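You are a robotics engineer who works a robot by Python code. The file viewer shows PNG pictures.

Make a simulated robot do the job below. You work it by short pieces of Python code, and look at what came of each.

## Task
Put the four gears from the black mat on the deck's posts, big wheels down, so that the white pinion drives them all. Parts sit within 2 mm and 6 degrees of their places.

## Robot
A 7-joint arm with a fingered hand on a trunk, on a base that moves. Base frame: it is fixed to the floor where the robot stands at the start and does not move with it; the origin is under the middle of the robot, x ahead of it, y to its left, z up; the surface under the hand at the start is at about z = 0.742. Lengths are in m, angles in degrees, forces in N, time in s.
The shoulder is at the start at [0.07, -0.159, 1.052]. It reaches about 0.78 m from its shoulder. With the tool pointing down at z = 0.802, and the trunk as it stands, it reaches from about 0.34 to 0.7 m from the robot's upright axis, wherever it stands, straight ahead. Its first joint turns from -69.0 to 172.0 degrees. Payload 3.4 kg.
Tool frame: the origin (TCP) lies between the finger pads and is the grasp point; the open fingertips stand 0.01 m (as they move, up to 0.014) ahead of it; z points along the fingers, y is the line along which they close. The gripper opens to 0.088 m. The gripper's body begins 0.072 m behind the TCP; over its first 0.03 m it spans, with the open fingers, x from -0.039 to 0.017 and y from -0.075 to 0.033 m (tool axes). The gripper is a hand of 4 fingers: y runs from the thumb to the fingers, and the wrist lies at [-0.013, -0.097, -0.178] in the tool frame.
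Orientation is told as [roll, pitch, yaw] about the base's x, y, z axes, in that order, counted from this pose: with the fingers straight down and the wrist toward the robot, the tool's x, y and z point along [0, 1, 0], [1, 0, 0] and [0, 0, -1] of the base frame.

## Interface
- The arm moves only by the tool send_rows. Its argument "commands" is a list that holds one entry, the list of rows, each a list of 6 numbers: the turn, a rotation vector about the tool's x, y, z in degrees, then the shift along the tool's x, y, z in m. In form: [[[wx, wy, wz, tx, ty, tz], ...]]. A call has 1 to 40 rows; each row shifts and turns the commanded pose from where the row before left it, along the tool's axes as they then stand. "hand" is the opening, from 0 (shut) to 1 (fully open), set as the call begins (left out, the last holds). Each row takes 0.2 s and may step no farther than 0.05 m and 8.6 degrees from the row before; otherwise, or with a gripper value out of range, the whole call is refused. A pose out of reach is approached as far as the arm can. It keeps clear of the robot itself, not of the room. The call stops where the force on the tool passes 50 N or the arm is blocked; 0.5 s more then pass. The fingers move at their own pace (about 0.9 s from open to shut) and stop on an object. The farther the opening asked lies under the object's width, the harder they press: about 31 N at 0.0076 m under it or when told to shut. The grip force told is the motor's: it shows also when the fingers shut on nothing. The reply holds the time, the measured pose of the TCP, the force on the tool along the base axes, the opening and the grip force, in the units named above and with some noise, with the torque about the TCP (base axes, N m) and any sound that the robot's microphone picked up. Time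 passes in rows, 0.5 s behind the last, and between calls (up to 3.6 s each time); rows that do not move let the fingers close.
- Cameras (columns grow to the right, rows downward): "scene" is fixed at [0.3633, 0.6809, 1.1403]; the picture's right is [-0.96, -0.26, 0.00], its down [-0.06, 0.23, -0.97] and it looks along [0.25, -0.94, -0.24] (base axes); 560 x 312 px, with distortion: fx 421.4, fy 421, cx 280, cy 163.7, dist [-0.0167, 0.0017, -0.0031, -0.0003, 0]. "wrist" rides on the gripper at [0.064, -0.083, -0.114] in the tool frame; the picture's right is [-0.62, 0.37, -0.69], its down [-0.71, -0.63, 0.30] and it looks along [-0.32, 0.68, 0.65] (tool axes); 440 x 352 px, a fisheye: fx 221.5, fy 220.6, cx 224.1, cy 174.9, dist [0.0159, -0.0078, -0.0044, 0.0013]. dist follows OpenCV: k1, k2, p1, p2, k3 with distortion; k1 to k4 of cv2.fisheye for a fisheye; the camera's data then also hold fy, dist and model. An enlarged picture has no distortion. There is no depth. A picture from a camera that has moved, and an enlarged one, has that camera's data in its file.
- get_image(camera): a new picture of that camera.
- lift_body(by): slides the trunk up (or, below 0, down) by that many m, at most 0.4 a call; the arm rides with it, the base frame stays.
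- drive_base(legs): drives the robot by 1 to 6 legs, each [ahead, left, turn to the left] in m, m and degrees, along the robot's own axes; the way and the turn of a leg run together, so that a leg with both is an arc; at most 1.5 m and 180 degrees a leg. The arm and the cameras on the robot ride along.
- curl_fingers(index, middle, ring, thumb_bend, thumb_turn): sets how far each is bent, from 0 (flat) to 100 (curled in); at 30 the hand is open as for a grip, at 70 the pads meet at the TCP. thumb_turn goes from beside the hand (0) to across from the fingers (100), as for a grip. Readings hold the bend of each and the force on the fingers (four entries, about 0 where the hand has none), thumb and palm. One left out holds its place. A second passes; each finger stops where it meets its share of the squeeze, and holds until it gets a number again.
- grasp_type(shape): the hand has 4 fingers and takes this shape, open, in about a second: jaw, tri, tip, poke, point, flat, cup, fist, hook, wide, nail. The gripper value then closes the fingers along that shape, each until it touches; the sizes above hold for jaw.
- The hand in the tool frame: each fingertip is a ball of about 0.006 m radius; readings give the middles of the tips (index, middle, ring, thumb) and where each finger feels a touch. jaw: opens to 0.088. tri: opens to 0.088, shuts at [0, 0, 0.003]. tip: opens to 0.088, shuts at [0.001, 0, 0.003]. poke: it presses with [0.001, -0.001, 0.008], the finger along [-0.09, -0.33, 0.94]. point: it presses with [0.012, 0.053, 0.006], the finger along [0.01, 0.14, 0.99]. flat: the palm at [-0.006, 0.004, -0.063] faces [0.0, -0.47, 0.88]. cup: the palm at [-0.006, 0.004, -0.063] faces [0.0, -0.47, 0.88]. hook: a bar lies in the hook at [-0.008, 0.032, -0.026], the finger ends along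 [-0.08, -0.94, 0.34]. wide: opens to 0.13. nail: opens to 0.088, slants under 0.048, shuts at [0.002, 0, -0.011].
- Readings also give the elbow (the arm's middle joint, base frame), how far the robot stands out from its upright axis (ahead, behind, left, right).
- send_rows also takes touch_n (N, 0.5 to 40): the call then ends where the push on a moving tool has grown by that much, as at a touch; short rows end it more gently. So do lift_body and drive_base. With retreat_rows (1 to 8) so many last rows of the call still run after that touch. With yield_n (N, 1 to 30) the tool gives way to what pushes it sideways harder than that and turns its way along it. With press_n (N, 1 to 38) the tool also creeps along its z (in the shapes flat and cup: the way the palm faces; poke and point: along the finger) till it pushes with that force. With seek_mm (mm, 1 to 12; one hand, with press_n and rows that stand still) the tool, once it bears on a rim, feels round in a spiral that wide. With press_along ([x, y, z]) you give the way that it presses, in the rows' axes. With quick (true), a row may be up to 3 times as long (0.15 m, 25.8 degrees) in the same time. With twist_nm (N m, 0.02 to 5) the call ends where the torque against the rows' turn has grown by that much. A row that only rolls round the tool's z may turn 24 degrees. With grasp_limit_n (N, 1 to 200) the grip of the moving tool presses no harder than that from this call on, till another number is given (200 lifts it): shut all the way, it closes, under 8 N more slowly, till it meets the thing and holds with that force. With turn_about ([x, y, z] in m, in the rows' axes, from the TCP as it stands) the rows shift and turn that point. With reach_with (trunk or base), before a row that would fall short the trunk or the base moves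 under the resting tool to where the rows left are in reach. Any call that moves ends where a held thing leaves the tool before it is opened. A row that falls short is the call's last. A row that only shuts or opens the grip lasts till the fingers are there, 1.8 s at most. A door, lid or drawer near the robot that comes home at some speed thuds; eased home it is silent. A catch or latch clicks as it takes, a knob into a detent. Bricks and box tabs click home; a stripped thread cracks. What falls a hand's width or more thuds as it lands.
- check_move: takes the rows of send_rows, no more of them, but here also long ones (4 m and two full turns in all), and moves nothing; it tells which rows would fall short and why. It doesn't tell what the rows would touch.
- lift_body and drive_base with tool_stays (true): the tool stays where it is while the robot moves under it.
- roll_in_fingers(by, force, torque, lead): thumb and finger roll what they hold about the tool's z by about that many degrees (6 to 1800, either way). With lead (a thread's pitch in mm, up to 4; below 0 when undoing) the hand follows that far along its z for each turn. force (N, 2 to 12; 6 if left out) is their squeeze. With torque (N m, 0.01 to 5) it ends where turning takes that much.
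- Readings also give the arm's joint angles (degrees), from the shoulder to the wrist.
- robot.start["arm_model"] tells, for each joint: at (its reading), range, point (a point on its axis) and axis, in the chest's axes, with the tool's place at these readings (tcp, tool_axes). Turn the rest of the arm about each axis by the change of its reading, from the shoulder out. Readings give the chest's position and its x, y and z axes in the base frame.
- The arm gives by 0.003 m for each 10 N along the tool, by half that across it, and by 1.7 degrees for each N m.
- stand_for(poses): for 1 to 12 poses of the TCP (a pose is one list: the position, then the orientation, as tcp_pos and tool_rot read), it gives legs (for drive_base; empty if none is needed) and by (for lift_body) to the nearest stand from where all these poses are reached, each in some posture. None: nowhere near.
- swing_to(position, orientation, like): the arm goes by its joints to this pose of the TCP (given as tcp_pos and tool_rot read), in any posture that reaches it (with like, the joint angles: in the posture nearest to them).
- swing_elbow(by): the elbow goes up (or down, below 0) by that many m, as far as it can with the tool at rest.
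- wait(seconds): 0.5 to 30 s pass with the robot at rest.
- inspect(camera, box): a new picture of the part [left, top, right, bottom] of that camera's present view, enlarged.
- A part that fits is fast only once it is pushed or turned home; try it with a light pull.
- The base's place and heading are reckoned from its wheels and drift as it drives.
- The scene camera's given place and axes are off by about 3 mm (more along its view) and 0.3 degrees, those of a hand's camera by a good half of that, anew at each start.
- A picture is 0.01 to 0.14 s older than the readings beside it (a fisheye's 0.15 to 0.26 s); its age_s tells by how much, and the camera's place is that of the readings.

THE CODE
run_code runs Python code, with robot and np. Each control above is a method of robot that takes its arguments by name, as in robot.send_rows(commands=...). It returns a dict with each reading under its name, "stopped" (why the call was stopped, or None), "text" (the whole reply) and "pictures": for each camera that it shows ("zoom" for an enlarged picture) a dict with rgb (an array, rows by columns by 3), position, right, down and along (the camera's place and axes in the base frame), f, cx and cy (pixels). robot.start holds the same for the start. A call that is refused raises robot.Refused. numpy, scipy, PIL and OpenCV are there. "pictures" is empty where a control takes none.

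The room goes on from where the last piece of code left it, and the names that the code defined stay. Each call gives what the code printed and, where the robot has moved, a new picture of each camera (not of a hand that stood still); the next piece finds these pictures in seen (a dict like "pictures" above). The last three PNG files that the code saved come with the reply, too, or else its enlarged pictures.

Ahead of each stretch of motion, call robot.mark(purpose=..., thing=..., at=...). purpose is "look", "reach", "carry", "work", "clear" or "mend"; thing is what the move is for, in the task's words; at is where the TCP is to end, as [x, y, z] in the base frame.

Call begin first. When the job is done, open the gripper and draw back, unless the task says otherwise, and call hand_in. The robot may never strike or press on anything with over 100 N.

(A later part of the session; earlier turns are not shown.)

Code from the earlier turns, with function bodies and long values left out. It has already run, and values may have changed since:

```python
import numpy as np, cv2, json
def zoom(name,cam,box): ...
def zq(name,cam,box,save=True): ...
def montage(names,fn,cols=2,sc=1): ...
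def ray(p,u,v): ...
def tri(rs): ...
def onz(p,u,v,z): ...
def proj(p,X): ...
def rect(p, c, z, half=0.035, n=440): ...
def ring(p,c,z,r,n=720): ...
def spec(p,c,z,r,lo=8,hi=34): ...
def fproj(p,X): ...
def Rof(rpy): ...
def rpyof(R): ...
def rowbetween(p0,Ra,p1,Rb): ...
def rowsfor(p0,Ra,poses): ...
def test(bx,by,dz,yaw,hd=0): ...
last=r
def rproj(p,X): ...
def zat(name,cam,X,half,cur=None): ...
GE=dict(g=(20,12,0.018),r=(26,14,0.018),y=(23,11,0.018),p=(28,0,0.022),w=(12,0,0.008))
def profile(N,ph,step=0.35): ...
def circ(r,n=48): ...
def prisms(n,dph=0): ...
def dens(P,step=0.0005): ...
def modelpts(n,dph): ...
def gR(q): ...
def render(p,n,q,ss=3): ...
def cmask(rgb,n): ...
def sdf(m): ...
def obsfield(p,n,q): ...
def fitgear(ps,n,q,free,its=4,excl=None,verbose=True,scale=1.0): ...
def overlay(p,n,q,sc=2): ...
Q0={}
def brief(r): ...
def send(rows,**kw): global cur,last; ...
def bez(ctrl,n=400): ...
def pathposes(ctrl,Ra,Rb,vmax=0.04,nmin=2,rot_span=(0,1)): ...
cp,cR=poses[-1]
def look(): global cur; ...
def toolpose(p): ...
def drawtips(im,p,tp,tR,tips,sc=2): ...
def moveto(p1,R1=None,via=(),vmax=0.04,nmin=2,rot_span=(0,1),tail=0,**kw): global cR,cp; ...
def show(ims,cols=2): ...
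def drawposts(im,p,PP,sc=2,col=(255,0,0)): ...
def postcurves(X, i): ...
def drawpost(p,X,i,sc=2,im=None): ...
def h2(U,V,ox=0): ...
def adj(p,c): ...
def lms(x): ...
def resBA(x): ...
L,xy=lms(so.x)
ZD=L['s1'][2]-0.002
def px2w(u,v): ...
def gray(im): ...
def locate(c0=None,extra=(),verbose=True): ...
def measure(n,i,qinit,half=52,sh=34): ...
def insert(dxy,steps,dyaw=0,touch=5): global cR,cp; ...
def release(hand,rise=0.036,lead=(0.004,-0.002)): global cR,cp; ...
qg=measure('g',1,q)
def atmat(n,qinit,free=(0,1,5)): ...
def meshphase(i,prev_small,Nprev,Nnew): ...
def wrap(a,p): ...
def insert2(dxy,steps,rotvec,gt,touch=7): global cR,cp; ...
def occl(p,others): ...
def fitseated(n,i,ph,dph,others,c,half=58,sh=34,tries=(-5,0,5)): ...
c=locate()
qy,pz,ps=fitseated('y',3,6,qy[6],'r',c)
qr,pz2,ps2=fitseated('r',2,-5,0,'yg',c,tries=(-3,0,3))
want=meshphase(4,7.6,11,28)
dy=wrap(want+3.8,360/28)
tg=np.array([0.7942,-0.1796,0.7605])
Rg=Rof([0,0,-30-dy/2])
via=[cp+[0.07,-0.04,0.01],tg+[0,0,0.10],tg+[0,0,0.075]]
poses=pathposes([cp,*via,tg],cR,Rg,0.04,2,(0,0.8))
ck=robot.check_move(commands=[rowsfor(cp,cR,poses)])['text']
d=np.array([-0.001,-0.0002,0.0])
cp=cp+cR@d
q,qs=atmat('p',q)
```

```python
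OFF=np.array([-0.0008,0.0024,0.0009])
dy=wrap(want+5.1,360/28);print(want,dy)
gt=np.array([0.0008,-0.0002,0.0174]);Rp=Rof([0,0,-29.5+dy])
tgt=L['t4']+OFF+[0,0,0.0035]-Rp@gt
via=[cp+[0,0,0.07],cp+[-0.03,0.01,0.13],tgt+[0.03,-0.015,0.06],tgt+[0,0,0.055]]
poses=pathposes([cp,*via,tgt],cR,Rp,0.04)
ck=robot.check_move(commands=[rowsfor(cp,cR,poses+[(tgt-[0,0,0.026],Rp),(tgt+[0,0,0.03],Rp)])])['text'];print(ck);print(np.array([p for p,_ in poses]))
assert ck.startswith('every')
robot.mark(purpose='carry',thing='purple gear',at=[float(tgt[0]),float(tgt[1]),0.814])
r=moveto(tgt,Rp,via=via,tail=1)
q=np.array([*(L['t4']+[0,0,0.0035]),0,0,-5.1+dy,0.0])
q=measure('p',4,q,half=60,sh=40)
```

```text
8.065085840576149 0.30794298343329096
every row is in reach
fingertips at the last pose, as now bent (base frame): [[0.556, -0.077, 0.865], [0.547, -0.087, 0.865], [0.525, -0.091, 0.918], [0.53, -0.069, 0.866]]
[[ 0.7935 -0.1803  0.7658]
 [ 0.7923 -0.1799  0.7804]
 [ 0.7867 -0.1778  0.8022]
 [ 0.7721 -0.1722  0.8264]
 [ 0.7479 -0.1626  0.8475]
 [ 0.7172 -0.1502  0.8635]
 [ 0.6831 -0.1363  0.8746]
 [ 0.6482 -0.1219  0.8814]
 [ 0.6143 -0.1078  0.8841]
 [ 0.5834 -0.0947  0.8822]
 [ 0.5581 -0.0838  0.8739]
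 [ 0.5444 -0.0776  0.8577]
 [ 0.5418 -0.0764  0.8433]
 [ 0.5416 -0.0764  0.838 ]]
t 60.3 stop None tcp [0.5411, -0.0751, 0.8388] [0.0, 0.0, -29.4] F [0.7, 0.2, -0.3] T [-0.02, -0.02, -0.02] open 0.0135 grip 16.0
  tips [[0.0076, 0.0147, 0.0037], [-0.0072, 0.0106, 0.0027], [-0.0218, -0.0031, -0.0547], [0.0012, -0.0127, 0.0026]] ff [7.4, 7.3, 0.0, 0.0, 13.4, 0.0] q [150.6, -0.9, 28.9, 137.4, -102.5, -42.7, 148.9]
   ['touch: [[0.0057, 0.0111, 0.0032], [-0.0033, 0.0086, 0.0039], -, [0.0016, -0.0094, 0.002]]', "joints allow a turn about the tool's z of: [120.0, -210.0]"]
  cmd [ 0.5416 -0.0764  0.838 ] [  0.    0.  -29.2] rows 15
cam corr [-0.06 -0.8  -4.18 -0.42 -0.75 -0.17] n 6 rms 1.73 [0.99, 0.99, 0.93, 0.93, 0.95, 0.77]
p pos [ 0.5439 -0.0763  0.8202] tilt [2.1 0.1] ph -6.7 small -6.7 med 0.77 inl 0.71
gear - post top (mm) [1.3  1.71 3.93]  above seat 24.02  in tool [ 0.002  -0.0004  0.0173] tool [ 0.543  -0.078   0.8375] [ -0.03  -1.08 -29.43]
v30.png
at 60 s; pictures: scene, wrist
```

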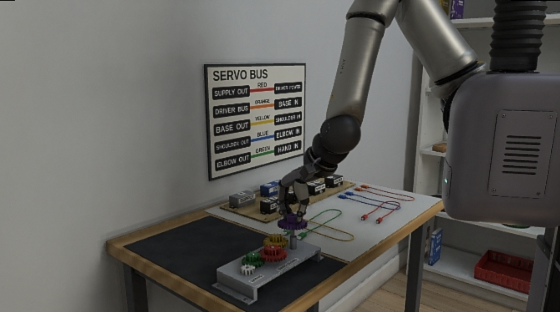

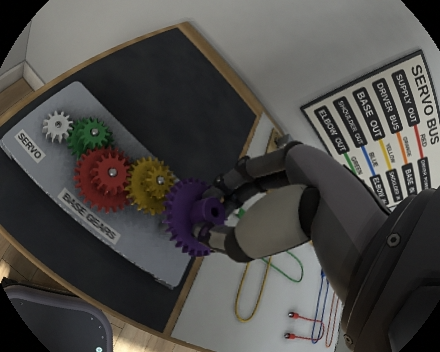

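View /workdir/runs/start0/v30.png

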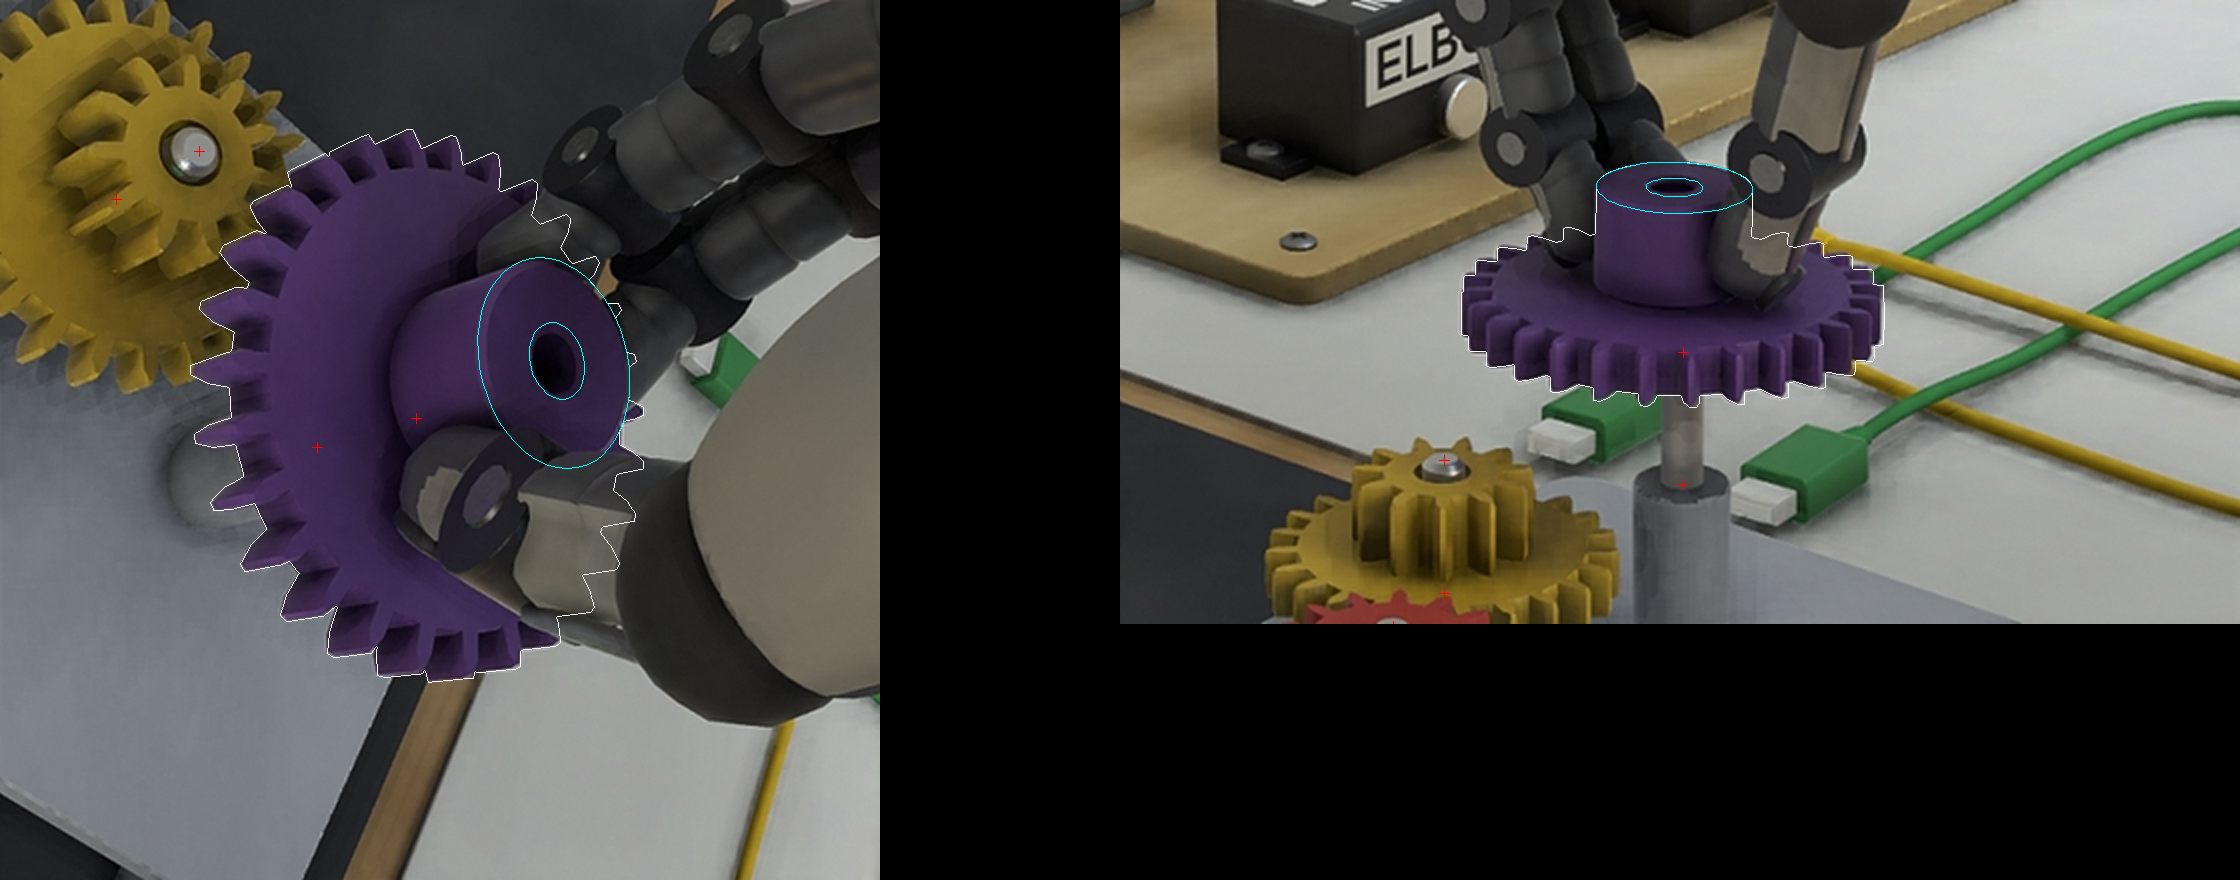

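```python
c=locate()
ims=[]
for k in (1,2,3):
    p=zat('w8_%d'%k,'wrist',L['t%d'%k],12,cur);pa=adj(p,c)
    im=cv2.resize(p['rgb'],None,fx=2,fy=2,interpolation=cv2.INTER_CUBIC);u,v=(proj(pa,L['t%d'%k])+0.5)*2-0.5;print(k,u,v)
    drawposts(im,pa,[L['t%d'%k]]);x0=int(round(u))-200;y0=int(round(v))-200;ims.append(im[y0:y0+400,x0:x0+400])
py=adj(zat('w8_y','wrist',L['t3']-[0,0,0.004],24,cur),c)
qy2,e=fitgear([py,zat('s8_y','scene',L['s3']+[0,0,0.008],26,cur)],'y',qy,[0,1,5],excl=None)
p4=adj(zat('w8_4','wrist',L['s4']-[0,0,0.026],14,cur),c)
PL=0.0201
im=cv2.resize(p4['rgb'],None,fx=2,fy=2,interpolation=cv2.INTER_CUBIC)
for b in (proj(p4,np.c_[circ(0.007,60)+L['s4'][:2],np.full(60,ZD)])+0.5)*2-0.5: cv2.circle(im,(int(b[0]),int(b[1])),1,(255,0,0),-1)
show(ims,cols=3)
show([overlay(py,'y',qy2),im])
```

```text
cam corr [-0.06 -0.81 -4.18 -0.42 -0.75 -0.17] n 6 rms 1.73 [0.99, 0.99, 0.93, 0.93, 0.95, 0.77]
1 402.65718026764534 433.28784526392246
2 419.2283147078019 440.7142688737941
3 423.042817671071 440.4896563238374
y pos [ 0.5708 -0.0511  0.7885] tilt [-0.6 -0.5] ph 3.8 small 7.3 med 1.75 inl 0.43
v31.png
v32.png
at 60 s; pictures: v31.png, v32.png
```

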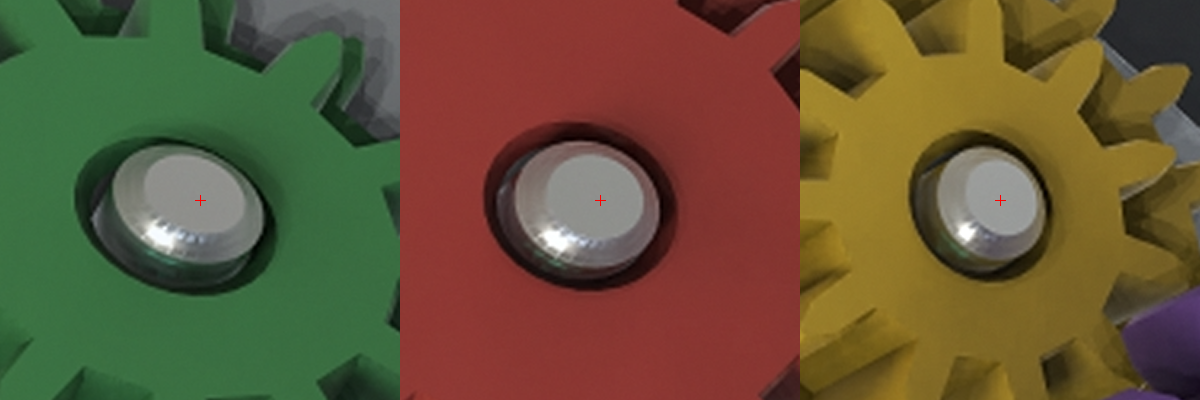

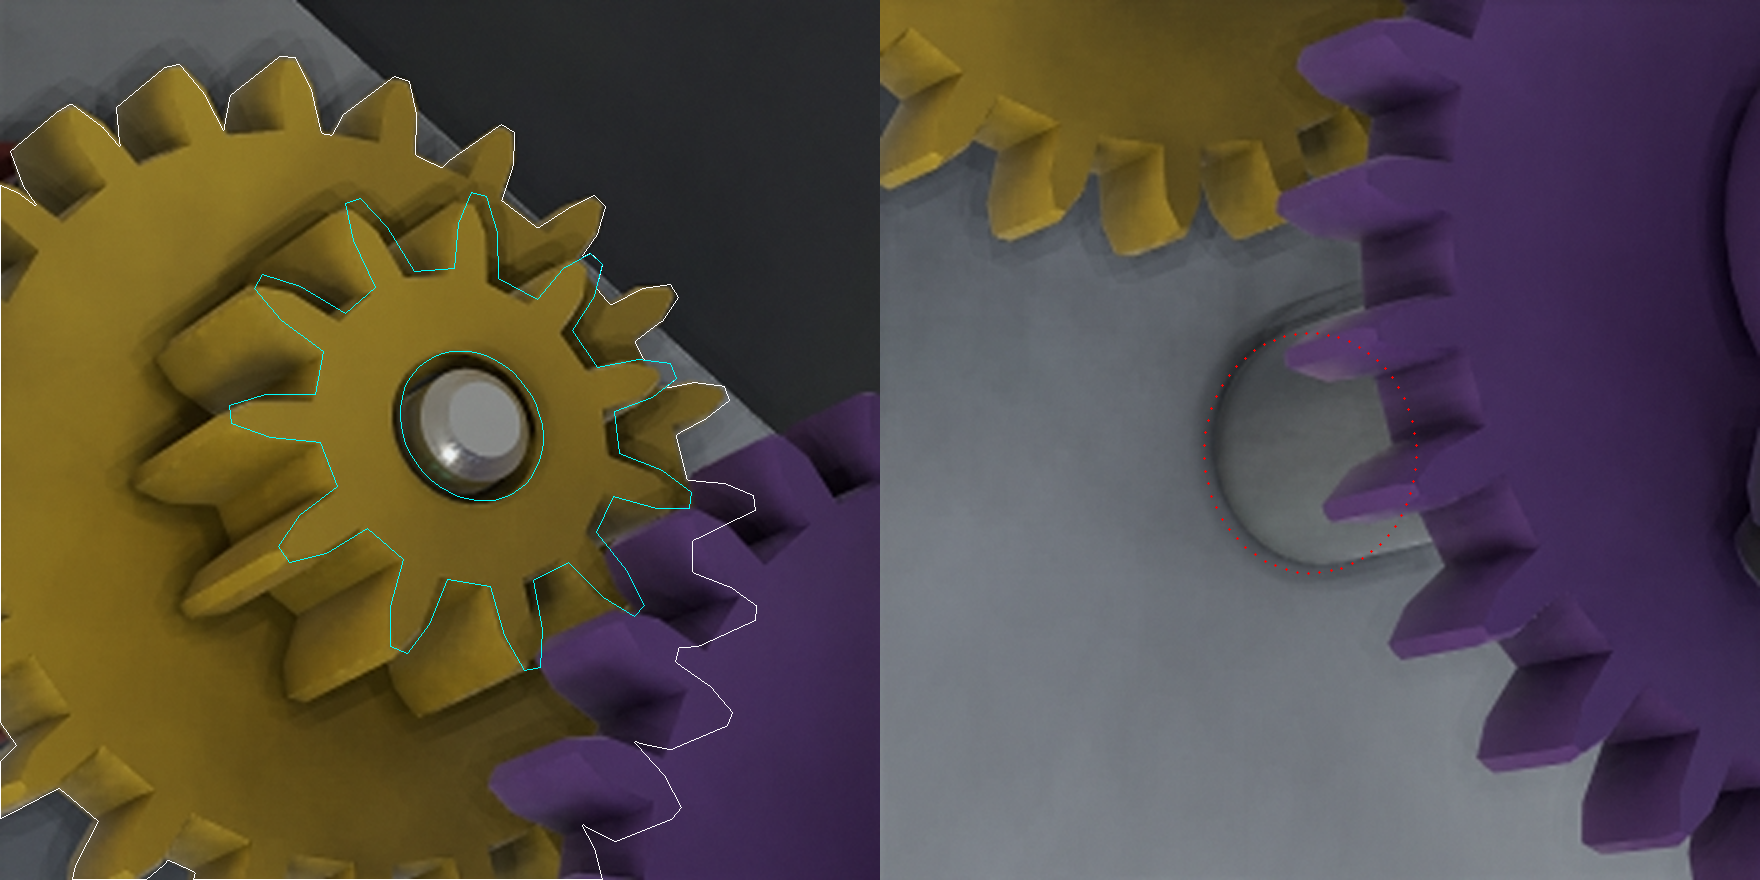

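View /workdir/runs/start0/v32.png

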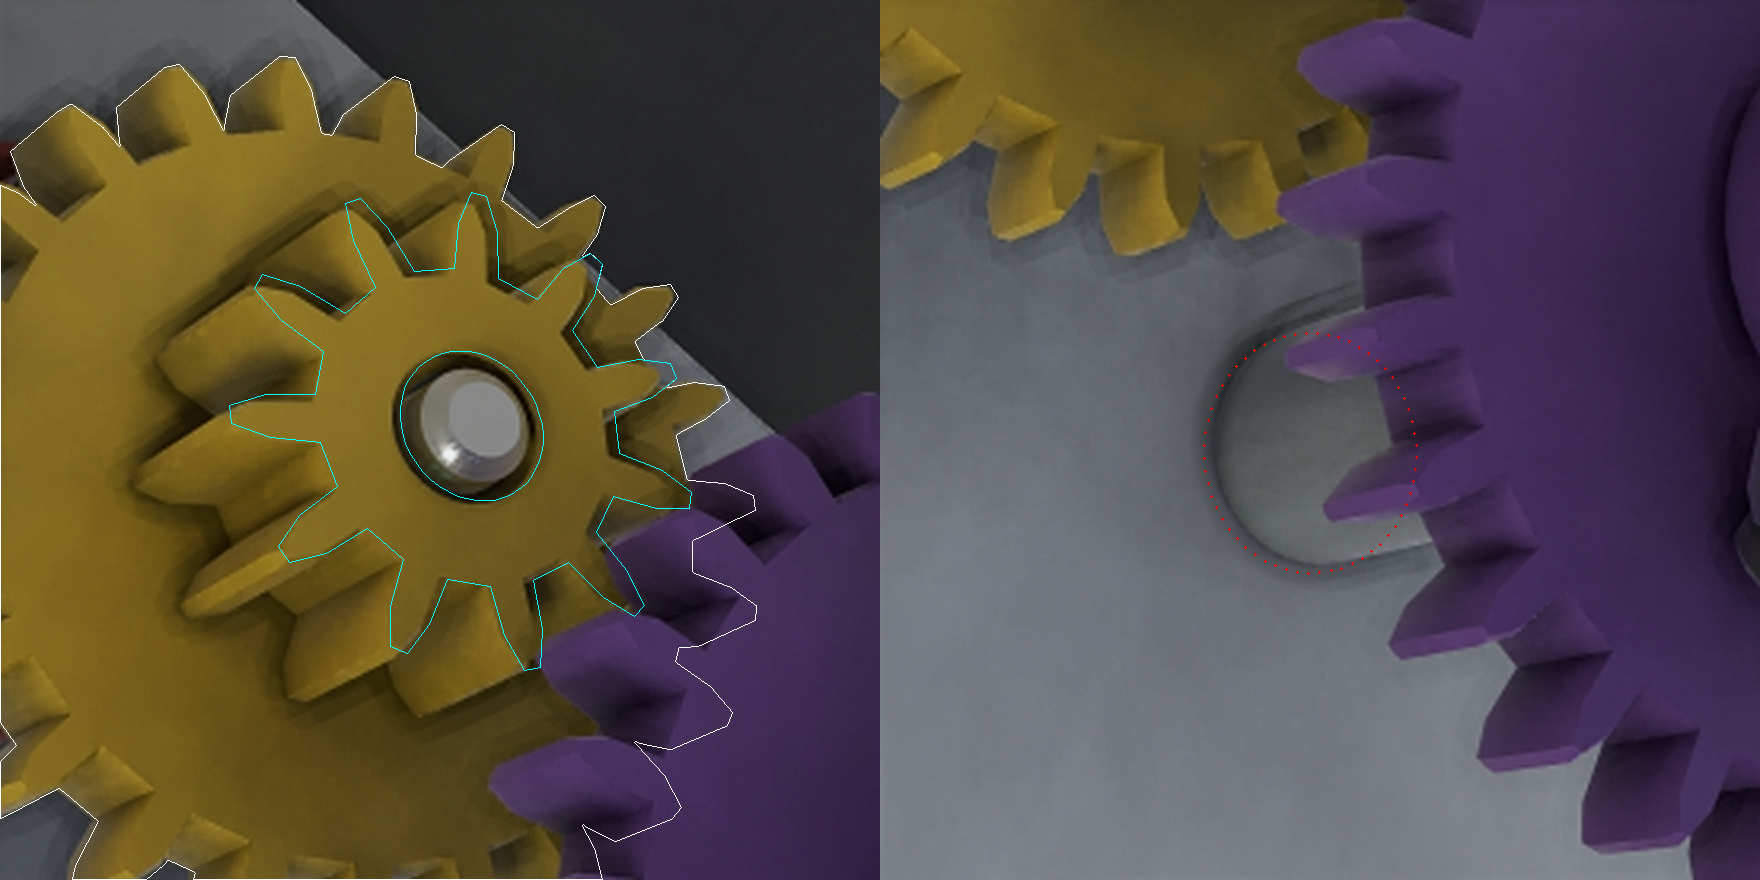

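```python
z_before=last['tcp_pos'][2]
dy=wrap(meshphase(4,7.4,11,28)-q[5],360/28);print(dy)
r=insert2([-1.25,-1.7],[0.6,1.0,1.5,1.5,1.5,2.5,2.5,2.5,2.5,2,2,2,1.5,1,0.6],[-1.6,-0.2,dy],np.array([0.002,-0.0004,0.0173]))
q[:3]=L['s4']+[0,0,max(0,0.024-(z_before-r['tcp_pos'][2]))];q[3:5]=0;q[5]+=dy
q=measure('p',4,q,half=60,sh=40)
```

```text
1.9671623010508075
t 63.6 stop None tcp [0.5396, -0.0774, 0.8144] [-1.4, -0.8, -27.1] F [1.5, 2.5, 5.2] T [0.0, 0.02, 0.01] open 0.0136 grip 15.8
  tips [[0.0076, 0.0147, 0.0037], [-0.0088, 0.0096, 0.003], [-0.0218, -0.0031, -0.0547], [-0.0005, -0.013, 0.0024]] ff [8.5, 6.1, 0.0, 0.0, 16.6, 0.1] q [145.5, -3.5, 27.7, 136.9, -109.5, -44.2, 154.4]
   ['touch: [[0.0059, 0.0118, 0.0026], [-0.0063, 0.0067, 0.0033], -, [0.0008, -0.0102, 0.0026]]', "joints allow a turn about the tool's z of: [120.0, -200.0]"]
went down (mm) 24.4 of 25.2
cam corr [ 1.32 -0.53 -3.82 -0.43 -0.92 -0.12] n 6 rms 1.95 [0.99, 0.99, 0.91, 0.92, 0.93, 0.75]
p pos [ 0.5429 -0.0785  0.7967] tilt [-0.5 -0.6] ph -5.5 small -5.5 med 0.89 inl 0.64
gear - post top (mm) [  0.27  -0.56 -19.57]  above seat 0.53  in tool [ 0.0016 -0.0002  0.0169] tool [ 0.5421 -0.0794  0.8136] [ -1.41  -1.9  -27.2 ]
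v33.png
at 64 s; pictures: scene, wrist
```

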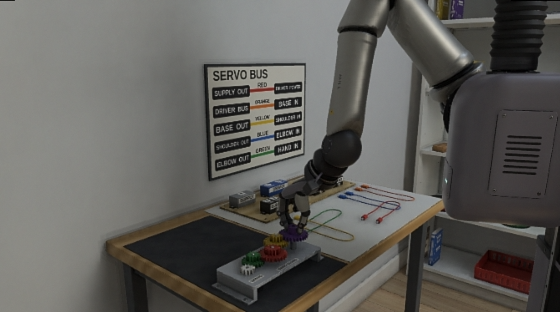

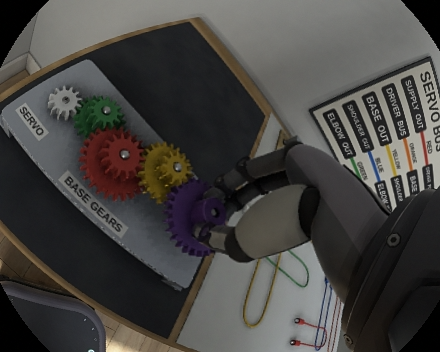

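View /workdir/runs/start0/v33.png

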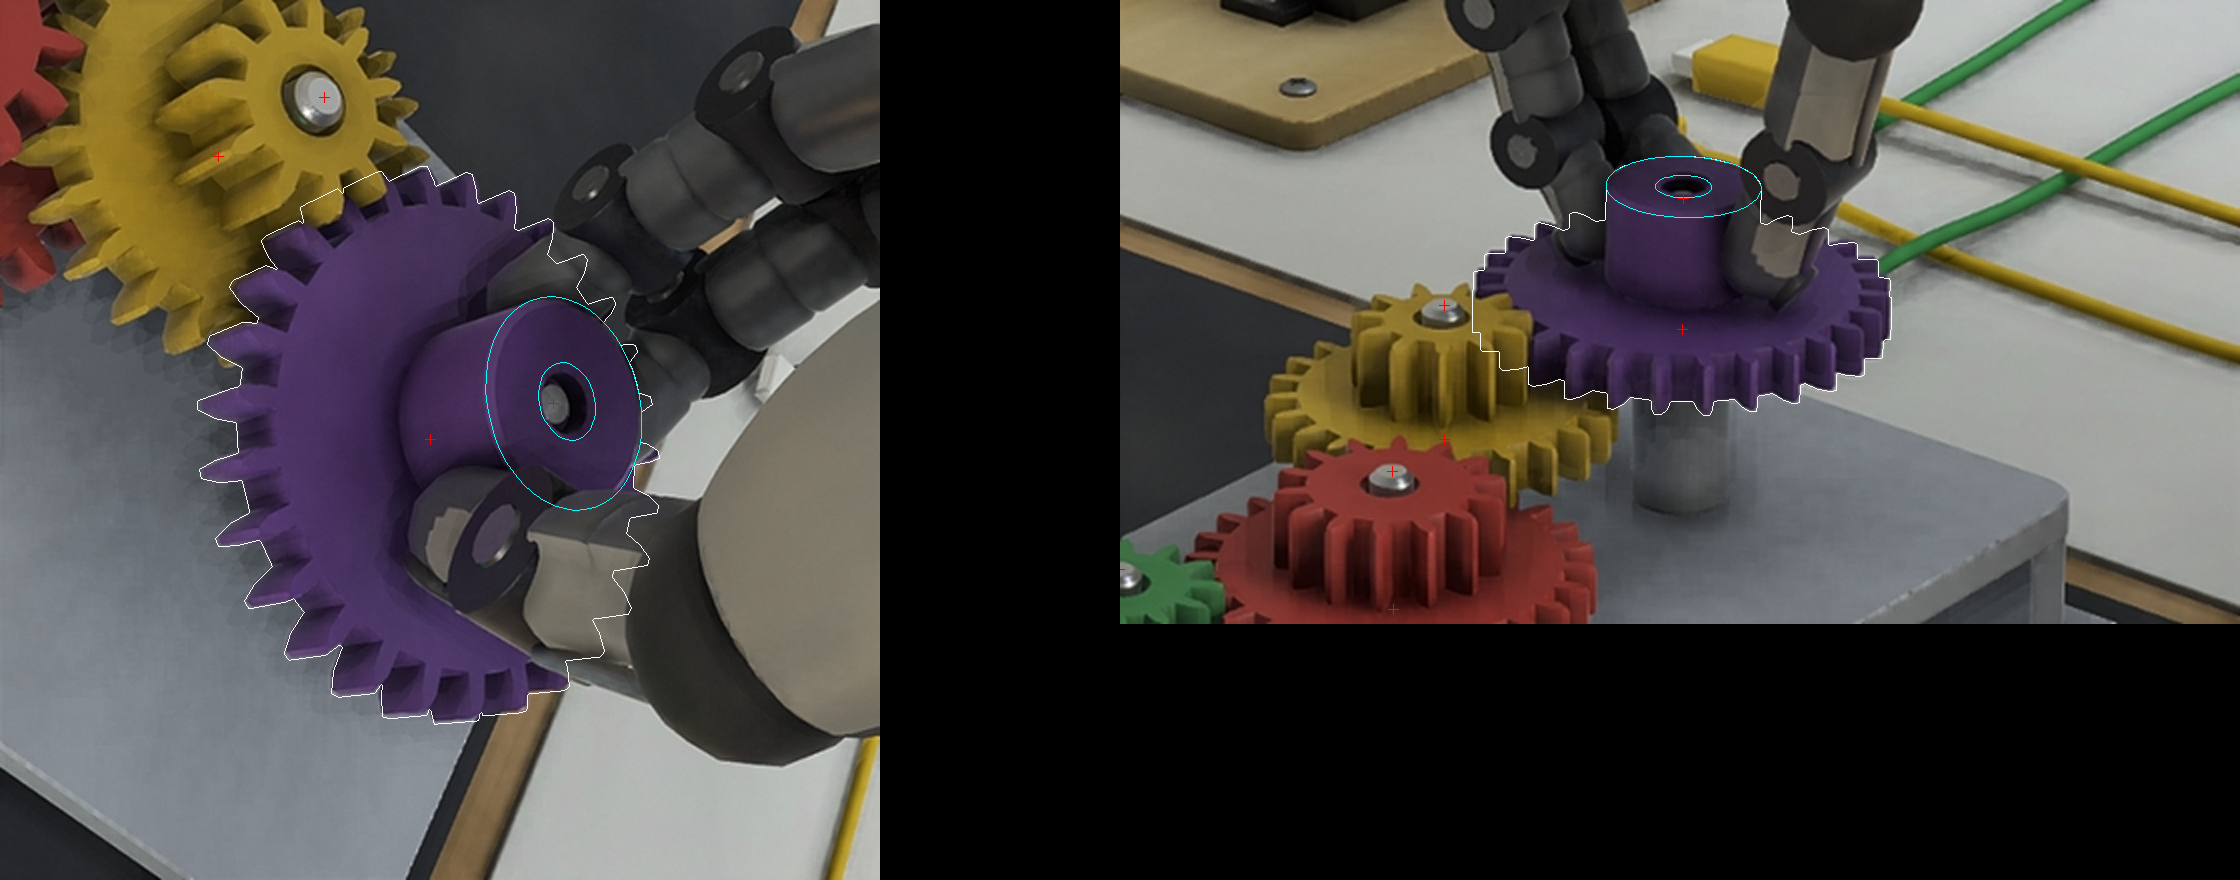

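```python
tg=np.array([0.555,-0.085,0.95]);Re=Rof([0,0,-27])
poses=pathposes([cp,cp+[0,0,0.08],tg],cR,Re,0.04,3,(0.3,1))
rows=[[0.]*6]+rowsfor(cp,cR,poses)
ck=robot.check_move(commands=[rows])['text'];print(ck);assert ck.startswith('every')
robot.mark(purpose='clear',thing='purple gear',at=[float(v) for v in tg])
r=send(rows,hand=1.0);cp,cR=poses[-1]
look();c=locate()
res={}
for n,i,ph,dph,oth in (('g',1,3,qg[6],'r'),('r',2,-2,0,'gy'),('y',3,3.8,qy[6],'rp'),('p',4,-5.5,0,'y')):
    res[n]=fitseated(n,i,ph,dph,oth,c,half=34,sh=30,tries=(-6,-3,0,3,6))
print('mesh error deg: red',wrap(res['r'][0][5]-meshphase(2,res['g'][0][5]+res['g'][0][6],12,26),360/26),'yellow',wrap(res['y'][0][5]-meshphase(3,res['r'][0][5],14,23),360/23),'purple',wrap(res['p'][0][5]-meshphase(4,res['y'][0][5]+res['y'][0][6],11,28),360/28))
a=zat('fin_w','wrist',[0.572,-0.025,0.79],62,cur);b=zat('fin_s','scene',[0.572,-0.02,0.79],48,cur)
show([cv2.resize(x['rgb'],None,fx=2,fy=2,interpolation=cv2.INTER_CUBIC) for x in (a,b)])
```

```text
every row is in reach
fingertips at the last pose, as now bent (base frame): [[0.57, -0.085, 0.947], [0.559, -0.097, 0.947], [0.542, -0.102, 1.005], [0.543, -0.079, 0.948]]
t 67.7 stop None tcp [0.553, -0.0854, 0.9492] [0.0, 0.2, -27.1] F [0.0, -0.1, 0.0] T [0.01, 0.01, -0.04] open 0.0829 grip 0.1
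  tips [[0.0072, 0.0485, 0.003], [-0.0085, 0.0509, 0.003], [-0.0204, -0.0058, -0.0461], [-0.0002, -0.0499, 0.0013]] ff [0.0, 0.1, 0.0, 0.0, 0.0, 0.0] q [162.5, 21.7, 36.7, 134.4, -82.6, -56.8, 113.9]
   ["joints allow a turn about the tool's z of: [130.0, -260.0]"]
cam corr [-0.78 -0.58 -4.55 -0.47 -0.58 -0.22] n 6 rms 1.64 [1.0, 1.0, 0.94, 0.92, 0.97, 0.77]
g off seat mm [0.16 0.51 0.68] tilt [ 0.7 -1.6] ph 3.7 small 16.2 err 1.04
r off seat mm [0.49 0.01 0.82] tilt [-0.9 -0.4] ph -1.9 small -1.9 err 0.44
y off seat mm [ 0.55 -0.24  0.28] tilt [ 0.2 -0.4] ph 3.8 small 7.3 err 0.57
p off seat mm [ 0.31 -0.37  0.81] tilt [-1.  -0.5] ph -3.6 small -3.6 err 0.46
mesh error deg: red 3.0493068262463545 yellow -1.4657957393643377 purple 1.0603196168473321
v34.png
at 68 s; pictures: scene, wrist
```

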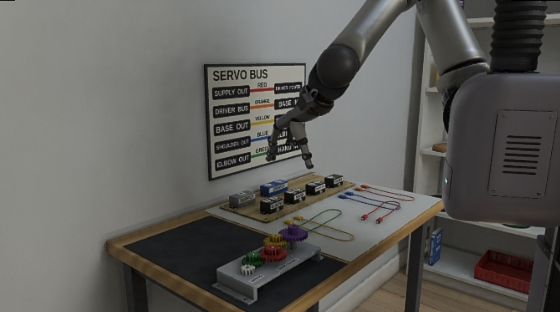

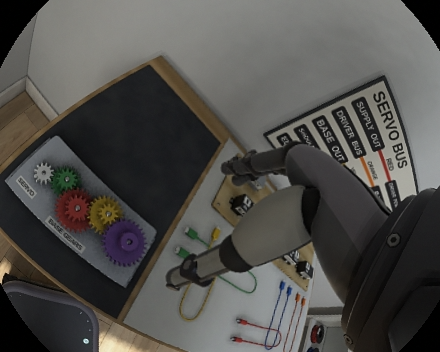

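View /workdir/runs/start0/v34.png

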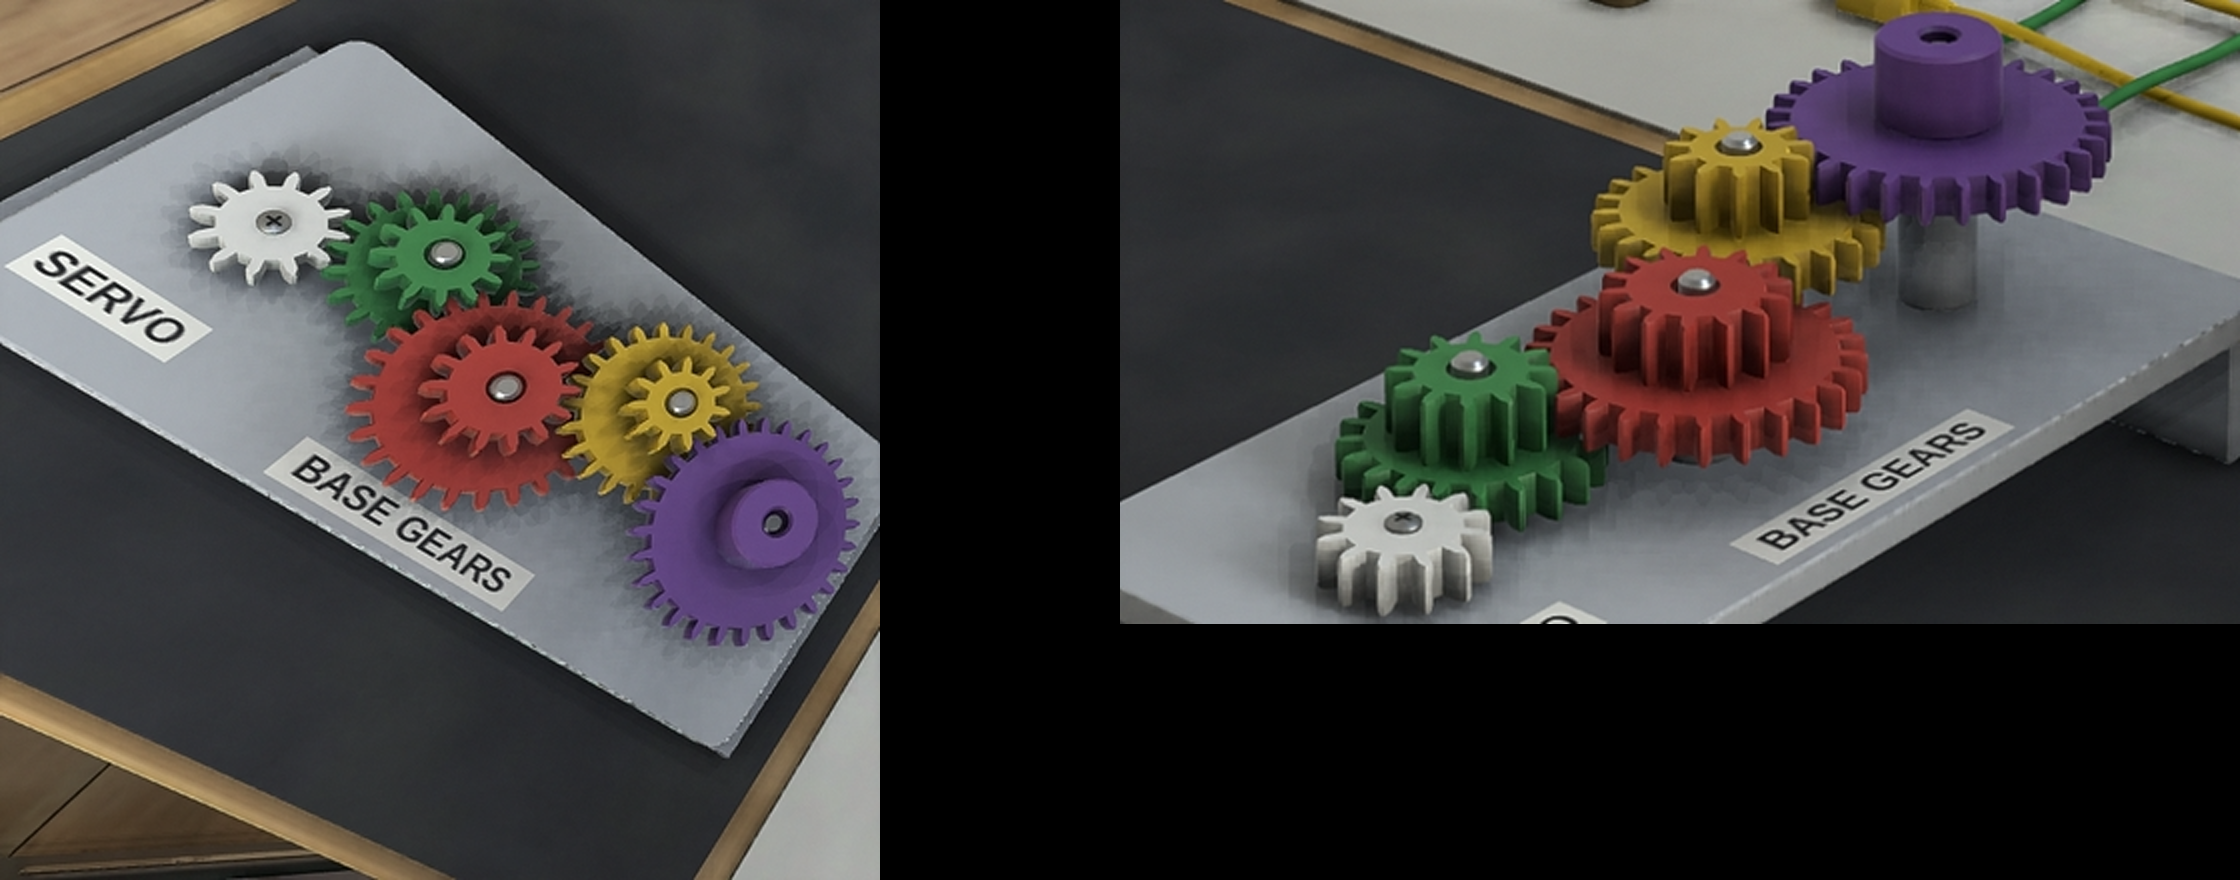

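```python
pts=[L['f'],L['t1'],L['t2'],L['t3'],L['t4']];Ns=[12,12,14,11];Nb=[20,26,23,28];ims=[]
for k in range(4):
    X=pts[k]+(pts[k+1]-pts[k])*Ns[k]/(Ns[k]+Nb[k]);X[2]=L['s%d'%(k+1)][2]+0.007
    ims.append(zat('tmp','wrist',X,12,cur)['rgb'])
show(ims,cols=4)
```

```text
v35.png
at 68 s; pictures: v35.png
```

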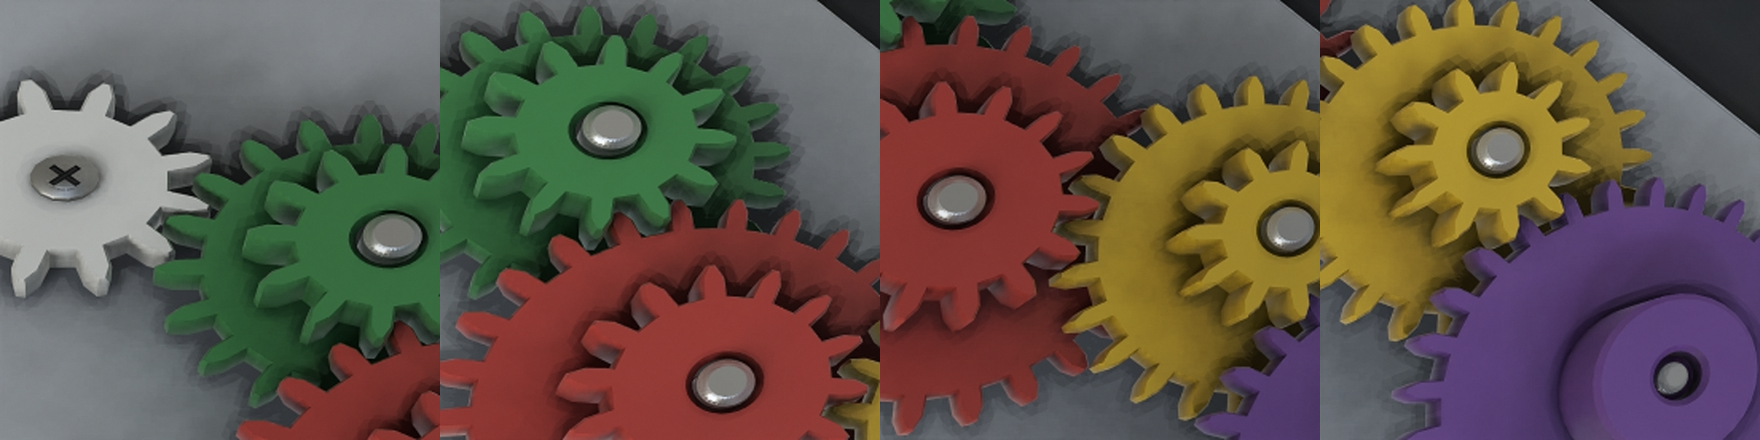

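Request:
hand_in()

```text
Handed in.
```

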